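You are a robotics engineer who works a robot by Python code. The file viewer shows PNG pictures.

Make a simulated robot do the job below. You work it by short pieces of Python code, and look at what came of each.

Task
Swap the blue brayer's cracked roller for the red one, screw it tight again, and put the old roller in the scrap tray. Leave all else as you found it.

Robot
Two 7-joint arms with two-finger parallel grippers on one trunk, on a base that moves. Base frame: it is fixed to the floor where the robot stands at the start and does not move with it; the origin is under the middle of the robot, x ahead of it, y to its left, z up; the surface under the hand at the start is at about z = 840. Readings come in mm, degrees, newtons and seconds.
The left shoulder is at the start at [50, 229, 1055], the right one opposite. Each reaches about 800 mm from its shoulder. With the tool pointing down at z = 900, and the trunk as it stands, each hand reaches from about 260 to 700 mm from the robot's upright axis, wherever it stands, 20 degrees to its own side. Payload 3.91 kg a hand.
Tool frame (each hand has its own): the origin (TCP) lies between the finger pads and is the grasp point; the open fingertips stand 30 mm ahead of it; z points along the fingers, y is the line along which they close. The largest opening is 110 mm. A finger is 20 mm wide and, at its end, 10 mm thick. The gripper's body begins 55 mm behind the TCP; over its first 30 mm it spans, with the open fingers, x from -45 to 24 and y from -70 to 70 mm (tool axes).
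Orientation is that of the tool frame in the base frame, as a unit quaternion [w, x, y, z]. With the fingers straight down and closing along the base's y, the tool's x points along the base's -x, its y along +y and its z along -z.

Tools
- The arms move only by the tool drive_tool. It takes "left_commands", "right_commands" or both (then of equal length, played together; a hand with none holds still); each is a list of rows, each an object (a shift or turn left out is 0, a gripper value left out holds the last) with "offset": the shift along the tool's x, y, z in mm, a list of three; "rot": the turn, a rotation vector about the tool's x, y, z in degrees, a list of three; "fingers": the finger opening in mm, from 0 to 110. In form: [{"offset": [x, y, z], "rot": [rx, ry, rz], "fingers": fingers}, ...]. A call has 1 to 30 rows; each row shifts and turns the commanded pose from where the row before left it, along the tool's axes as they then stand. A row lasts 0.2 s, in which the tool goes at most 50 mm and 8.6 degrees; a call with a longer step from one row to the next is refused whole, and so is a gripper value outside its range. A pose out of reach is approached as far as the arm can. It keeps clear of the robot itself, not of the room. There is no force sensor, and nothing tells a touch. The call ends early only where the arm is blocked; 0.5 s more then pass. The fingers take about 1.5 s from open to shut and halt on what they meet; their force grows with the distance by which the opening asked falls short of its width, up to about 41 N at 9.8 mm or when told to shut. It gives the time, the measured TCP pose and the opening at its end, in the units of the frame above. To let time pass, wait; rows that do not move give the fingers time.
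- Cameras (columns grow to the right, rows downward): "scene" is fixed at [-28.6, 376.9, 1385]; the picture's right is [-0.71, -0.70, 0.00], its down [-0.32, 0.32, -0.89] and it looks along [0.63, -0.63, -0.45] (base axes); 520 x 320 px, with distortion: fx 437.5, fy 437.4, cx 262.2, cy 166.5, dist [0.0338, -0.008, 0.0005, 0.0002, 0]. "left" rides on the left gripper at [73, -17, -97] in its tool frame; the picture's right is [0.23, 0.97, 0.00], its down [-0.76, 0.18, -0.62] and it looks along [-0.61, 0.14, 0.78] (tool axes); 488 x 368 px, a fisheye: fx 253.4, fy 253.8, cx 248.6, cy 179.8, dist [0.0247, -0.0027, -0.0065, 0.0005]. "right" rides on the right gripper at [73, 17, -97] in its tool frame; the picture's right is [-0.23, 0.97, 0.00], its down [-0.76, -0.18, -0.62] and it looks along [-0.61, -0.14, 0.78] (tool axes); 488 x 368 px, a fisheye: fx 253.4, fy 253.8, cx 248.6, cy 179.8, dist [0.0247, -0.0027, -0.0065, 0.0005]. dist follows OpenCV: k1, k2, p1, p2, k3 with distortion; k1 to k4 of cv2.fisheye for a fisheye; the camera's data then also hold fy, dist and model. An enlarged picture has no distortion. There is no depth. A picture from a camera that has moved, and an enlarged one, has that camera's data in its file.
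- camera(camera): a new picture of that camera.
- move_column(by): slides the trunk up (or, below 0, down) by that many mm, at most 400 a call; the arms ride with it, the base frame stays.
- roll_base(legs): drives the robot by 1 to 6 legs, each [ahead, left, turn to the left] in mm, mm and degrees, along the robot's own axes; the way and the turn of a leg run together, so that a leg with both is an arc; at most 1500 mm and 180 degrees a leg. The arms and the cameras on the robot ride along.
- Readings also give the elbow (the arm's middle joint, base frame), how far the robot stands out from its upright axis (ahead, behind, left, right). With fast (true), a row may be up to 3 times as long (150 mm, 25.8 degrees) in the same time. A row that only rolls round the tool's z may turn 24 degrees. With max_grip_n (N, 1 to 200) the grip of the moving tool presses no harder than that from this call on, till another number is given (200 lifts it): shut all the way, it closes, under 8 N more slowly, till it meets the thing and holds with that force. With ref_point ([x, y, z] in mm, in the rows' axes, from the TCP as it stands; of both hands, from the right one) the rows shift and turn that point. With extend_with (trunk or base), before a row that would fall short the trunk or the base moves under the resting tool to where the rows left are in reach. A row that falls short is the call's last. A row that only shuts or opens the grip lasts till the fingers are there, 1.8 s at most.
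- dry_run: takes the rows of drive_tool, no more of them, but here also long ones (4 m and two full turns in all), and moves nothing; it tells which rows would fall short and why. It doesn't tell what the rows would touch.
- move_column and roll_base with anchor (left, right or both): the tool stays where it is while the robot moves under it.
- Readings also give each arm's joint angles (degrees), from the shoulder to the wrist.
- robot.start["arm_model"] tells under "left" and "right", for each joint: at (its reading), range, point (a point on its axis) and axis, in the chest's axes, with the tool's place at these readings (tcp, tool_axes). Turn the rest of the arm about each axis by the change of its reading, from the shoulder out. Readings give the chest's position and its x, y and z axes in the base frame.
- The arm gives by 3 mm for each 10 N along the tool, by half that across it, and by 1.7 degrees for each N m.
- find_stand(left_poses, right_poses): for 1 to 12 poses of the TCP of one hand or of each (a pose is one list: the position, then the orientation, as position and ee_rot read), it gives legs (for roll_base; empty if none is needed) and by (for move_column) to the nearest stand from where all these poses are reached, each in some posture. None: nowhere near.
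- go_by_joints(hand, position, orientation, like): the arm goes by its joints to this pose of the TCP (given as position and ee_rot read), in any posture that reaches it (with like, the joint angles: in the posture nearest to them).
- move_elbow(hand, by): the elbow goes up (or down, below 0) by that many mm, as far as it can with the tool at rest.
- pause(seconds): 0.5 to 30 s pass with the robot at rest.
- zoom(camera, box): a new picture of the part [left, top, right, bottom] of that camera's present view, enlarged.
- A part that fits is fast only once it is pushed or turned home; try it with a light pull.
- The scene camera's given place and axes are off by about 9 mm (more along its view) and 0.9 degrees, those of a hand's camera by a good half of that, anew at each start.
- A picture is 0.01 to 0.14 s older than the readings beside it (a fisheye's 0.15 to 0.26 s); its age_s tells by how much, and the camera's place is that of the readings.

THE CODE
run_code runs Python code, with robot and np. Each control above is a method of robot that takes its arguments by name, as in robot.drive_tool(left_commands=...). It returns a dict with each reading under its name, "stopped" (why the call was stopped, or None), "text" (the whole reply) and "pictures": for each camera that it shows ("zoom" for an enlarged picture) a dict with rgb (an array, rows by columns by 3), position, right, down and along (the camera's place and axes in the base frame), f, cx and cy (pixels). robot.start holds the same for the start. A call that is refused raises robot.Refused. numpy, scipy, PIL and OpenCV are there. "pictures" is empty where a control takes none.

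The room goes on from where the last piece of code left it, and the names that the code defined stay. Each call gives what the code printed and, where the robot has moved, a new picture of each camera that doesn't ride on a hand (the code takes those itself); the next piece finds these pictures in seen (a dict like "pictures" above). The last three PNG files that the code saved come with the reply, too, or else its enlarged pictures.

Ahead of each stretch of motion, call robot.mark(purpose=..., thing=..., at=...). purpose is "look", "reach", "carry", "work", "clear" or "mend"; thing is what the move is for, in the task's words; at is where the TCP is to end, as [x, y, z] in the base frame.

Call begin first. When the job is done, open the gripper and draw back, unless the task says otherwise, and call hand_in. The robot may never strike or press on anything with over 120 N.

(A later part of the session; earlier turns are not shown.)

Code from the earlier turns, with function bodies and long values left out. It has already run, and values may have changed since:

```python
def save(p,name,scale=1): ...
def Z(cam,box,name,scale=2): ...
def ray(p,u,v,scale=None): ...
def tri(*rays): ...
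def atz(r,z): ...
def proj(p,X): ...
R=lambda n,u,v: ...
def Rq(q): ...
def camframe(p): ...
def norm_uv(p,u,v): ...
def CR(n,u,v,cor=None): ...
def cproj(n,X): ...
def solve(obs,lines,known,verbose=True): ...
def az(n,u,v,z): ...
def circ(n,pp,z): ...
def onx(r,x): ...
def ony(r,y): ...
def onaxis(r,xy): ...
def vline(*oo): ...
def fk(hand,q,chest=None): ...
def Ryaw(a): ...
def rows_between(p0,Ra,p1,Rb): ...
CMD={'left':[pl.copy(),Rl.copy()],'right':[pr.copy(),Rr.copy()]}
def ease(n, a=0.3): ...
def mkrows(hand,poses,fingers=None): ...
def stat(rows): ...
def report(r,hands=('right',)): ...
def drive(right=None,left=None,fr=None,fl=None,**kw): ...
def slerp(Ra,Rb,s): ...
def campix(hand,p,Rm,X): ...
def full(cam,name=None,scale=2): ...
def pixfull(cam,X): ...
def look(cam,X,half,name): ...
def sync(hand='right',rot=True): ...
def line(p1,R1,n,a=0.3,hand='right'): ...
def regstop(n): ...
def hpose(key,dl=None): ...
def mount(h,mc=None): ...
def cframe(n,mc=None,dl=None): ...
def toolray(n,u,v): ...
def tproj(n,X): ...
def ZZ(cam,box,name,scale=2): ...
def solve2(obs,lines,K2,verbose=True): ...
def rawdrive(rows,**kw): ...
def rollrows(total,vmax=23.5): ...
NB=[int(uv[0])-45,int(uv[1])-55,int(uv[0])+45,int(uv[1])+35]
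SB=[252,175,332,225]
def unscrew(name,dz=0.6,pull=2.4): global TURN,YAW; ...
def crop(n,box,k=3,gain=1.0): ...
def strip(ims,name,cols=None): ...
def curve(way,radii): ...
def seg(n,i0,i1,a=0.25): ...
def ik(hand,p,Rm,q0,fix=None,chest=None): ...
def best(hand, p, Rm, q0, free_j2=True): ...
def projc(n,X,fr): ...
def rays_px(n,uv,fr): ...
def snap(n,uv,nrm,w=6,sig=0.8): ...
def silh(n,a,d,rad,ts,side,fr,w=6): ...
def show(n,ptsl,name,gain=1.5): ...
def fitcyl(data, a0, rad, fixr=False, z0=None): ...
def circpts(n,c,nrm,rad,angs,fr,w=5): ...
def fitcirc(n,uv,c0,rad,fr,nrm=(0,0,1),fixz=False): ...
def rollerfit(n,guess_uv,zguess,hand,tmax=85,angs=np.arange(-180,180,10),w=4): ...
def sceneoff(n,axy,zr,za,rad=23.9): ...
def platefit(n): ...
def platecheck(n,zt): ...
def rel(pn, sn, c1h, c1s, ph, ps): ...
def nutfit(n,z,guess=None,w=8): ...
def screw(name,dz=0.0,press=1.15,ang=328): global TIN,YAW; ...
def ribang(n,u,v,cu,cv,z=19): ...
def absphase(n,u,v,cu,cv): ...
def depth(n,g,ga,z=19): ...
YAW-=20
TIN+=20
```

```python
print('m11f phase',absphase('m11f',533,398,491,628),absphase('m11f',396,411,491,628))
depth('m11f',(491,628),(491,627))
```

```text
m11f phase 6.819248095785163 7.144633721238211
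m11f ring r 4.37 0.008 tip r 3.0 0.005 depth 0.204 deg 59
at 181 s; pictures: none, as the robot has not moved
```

```python
r=rawdrive([{'rot':[0,0,a]} for a in (2,4,4,4,2)]); YAW-=16; TIN+=16
ZZ('right',NB,'m11g')
```

```text
t 181.8 stopped None chest [-0.3, -0.0, 1094.2]
right [ 418.8 -116.  1004.6] err [-0.31 -0.79 -1.05] rot err [-0.11  0.05  1.31] w 23.9
   q [-59.1, 146.8, 70.9, 106.0, -65.7, 82.4, 112.6] elbow [285.0, -383.8, 1225.2]
at 182 s; pictures: scene, m11g.png
```

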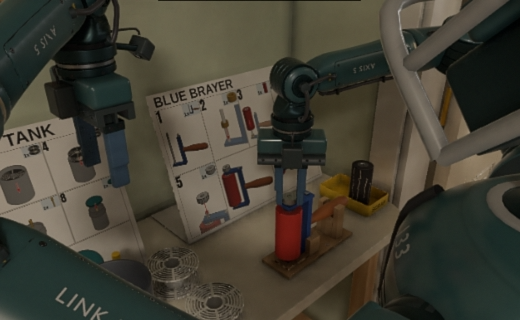

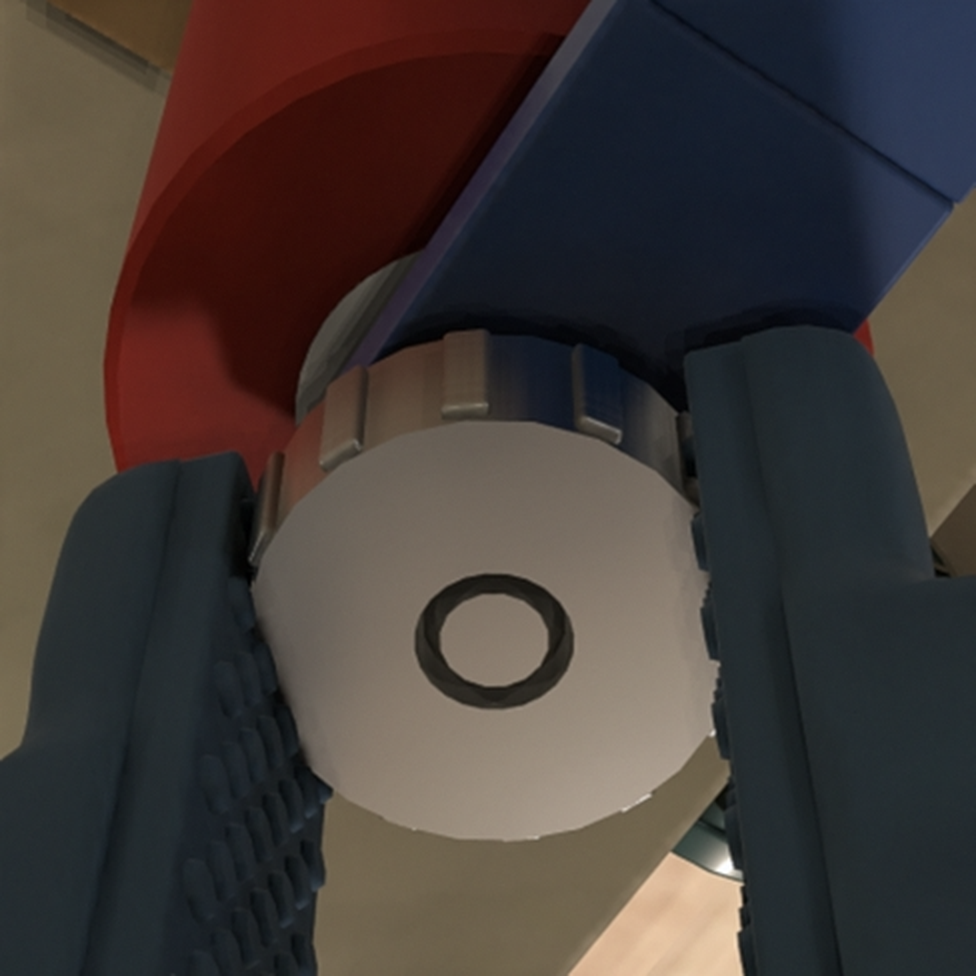

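```python
p0,Rc=CMD['right']
f,L=curve([p0,p0+np.array([0,-2,62]),[385,-250,1125]],[(22,50)])
n=10
path=[(f(s),Rc) for s in ease(n,0.35)]
fr=[None,None,None,55,66]+[None]*5
rows=mkrows('right',path,fr)
print(L,stat(rows))
for p,_ in path: print(np.round(p,1))
r=robot.dry_run(right_commands=rows)
print(r['text'])
```

```text
204.09684963851655 (10, np.float64(31.1), np.float64(0.0))
[ 419.1 -115.3 1010.1]
[ 419.1 -115.8 1023.4]
[ 419.1 -116.5 1045.6]
[ 415.1 -132.5 1070.6]
[ 408.4 -158.8 1085.6]
[ 401.3 -186.6 1097.6]
[ 394.2 -214.3 1109.6]
[ 389.1 -234.1 1118.2]
[ 386.  -246.  1123.3]
[ 385. -250. 1125.]
every row is in reach
at 182 s; pictures: scene
```

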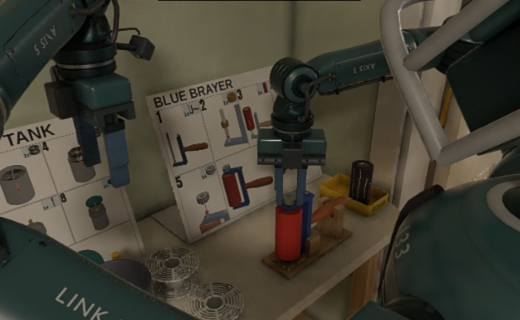

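```python
robot.mark(purpose='clear',thing="blue brayer's thumb nut",at=[385,-250,1125])
r=rawdrive([{'fingers':45}])
if not r['stopped']:
    r=drive(right=path,fr=fr)
print(r['text'])
```

```text
t 182.6 stopped None chest [-0.4, -0.0, 1094.3]
right [ 418.8 -116.2 1004.6] err [-0.31 -0.99 -1.05] rot err [-0.11  0.05  0.23] w 45.2
   q [-59.1, 146.9, 70.8, 106.0, -65.6, 82.4, 113.6] elbow [285.0, -383.8, 1225.2]
t 185.0 stopped None chest [-0.4, -0.1, 1094.6]
right [ 384.4 -251.  1123.5] err [-0.6 -1.  -1.5] rot err [-0.05 -0.11  0.23] w 66.5
   q [-39.4, 127.2, 67.6, 105.3, -56.8, 101.0, 96.6] elbow [184.9, -465.0, 1247.9]
clock: 185.0
left_position: [472.2, 177.0, 1149.4]
left_ee_rot: [0.0, -0.706, 0.708, -0.001]
left_gripper_width: 66.3
left_joint angles: [124.0, 33.4, -96.0, 80.9, -63.5, 106.8, -40.1]
left_elbow: [275.7, 386.0, 1240.5]
right_position: [384.4, -251.0, 1123.5]
right_ee_rot: [0.0, 0.918, -0.397, 0.001]
right_gripper_width: 66.5
right_joint angles: [-39.4, 127.2, 67.6, 105.3, -56.8, 101.0, 96.6]
right_elbow: [184.9, -465.0, 1247.9]
right joints allow a turn about the tool's z of: [80.0, -270.0]
trunk travel left (down, up): [-315.0, 188.0]
robot x, y, heading: [-0.4, -0.2, -0.2]
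stands out: [528.0, 295.0, 449.0, 535.0]
chest position: [-0.4, -0.1, 1094.6]
chest axes: [[1.0, 0.0, 0.0], [0.0, 1.0, 0.0001], [0.0, -0.0001, 1.0]]
at 185 s; pictures: scene
```

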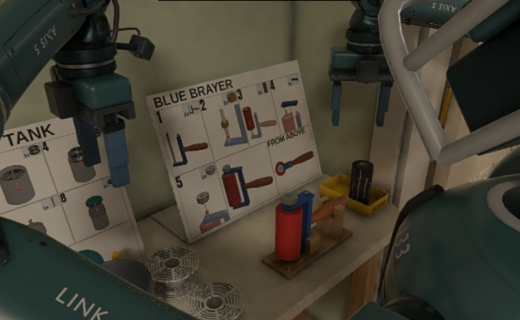

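```python
from PIL import Image
a=robot.zoom(camera='scene',box=[250,175,370,285])['pictures']['zoom']['rgb']
Image.fromarray(a).save('fin_brayer.png')
b=robot.zoom(camera='scene',box=[140,50,410,320])['pictures']['zoom']['rgb']
Image.fromarray(b).save('fin_all.png')
s0=robot.start['pictures']['scene']['rgb']
s1=robot.camera(camera='scene')['pictures']['scene']['rgb']
Image.fromarray(np.vstack([s0,s1])).resize((1040,1280),Image.LANCZOS).save('fin_cmp.png')
```

```text
at 185 s; pictures: fin_brayer.png, fin_all.png, fin_cmp.png
```

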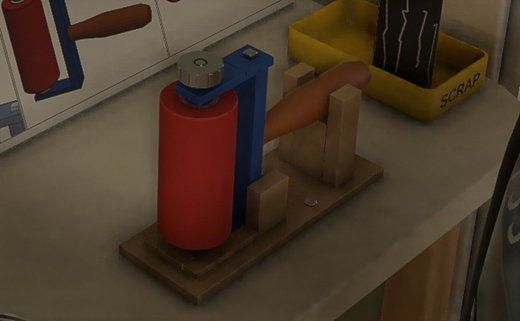

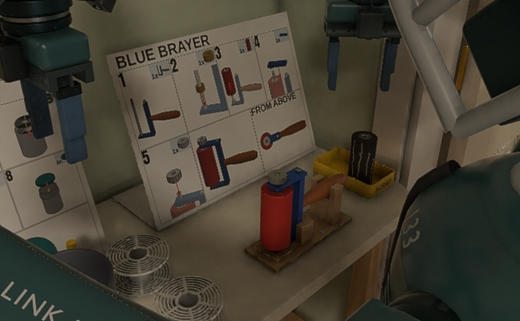

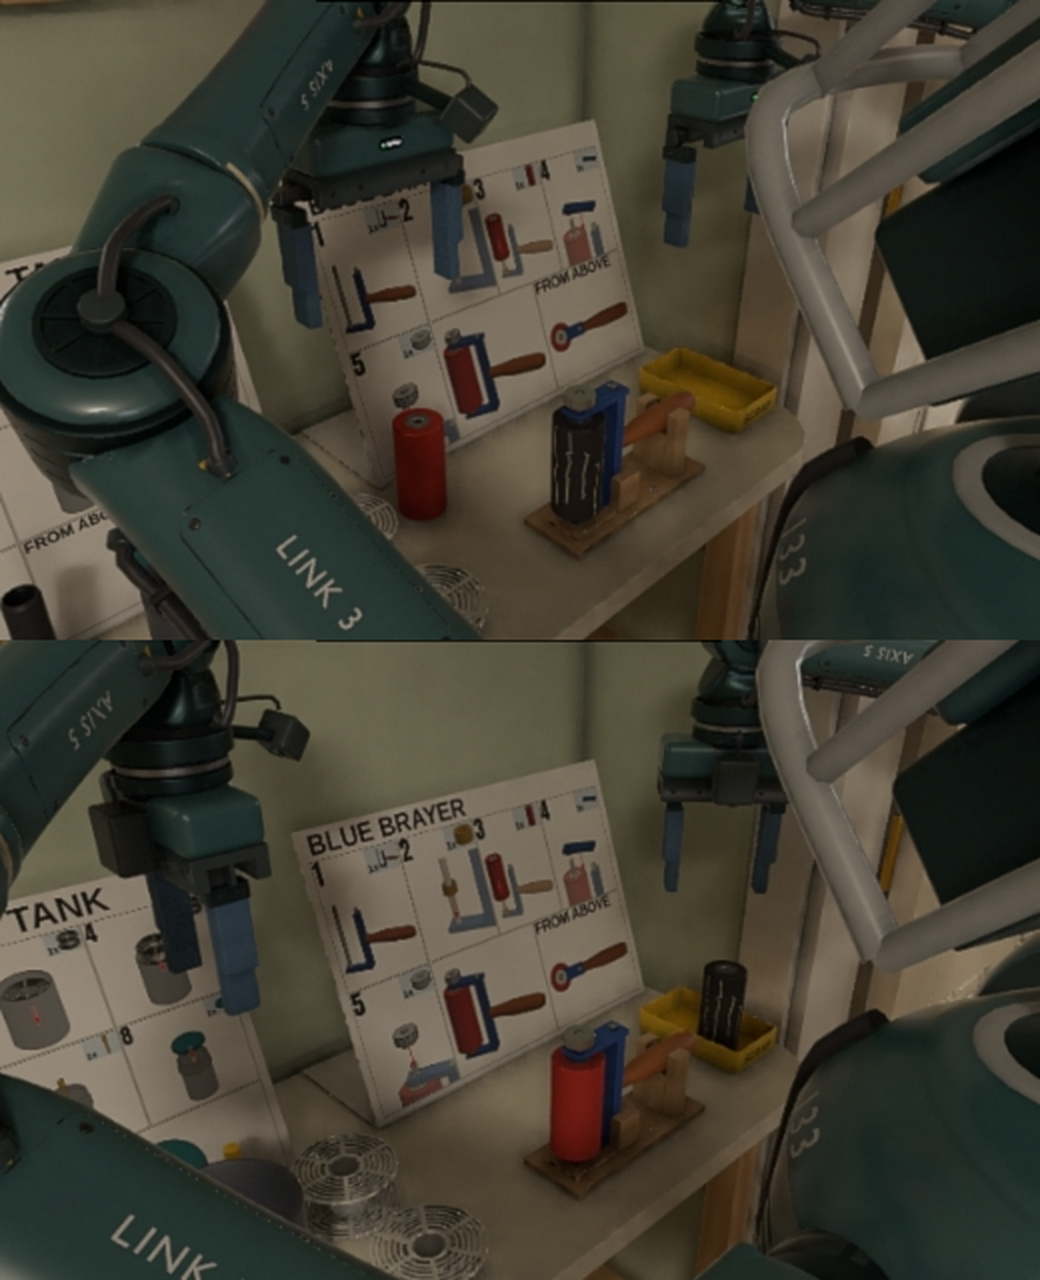

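Request:
hand_in()

```text
Handed in.
```

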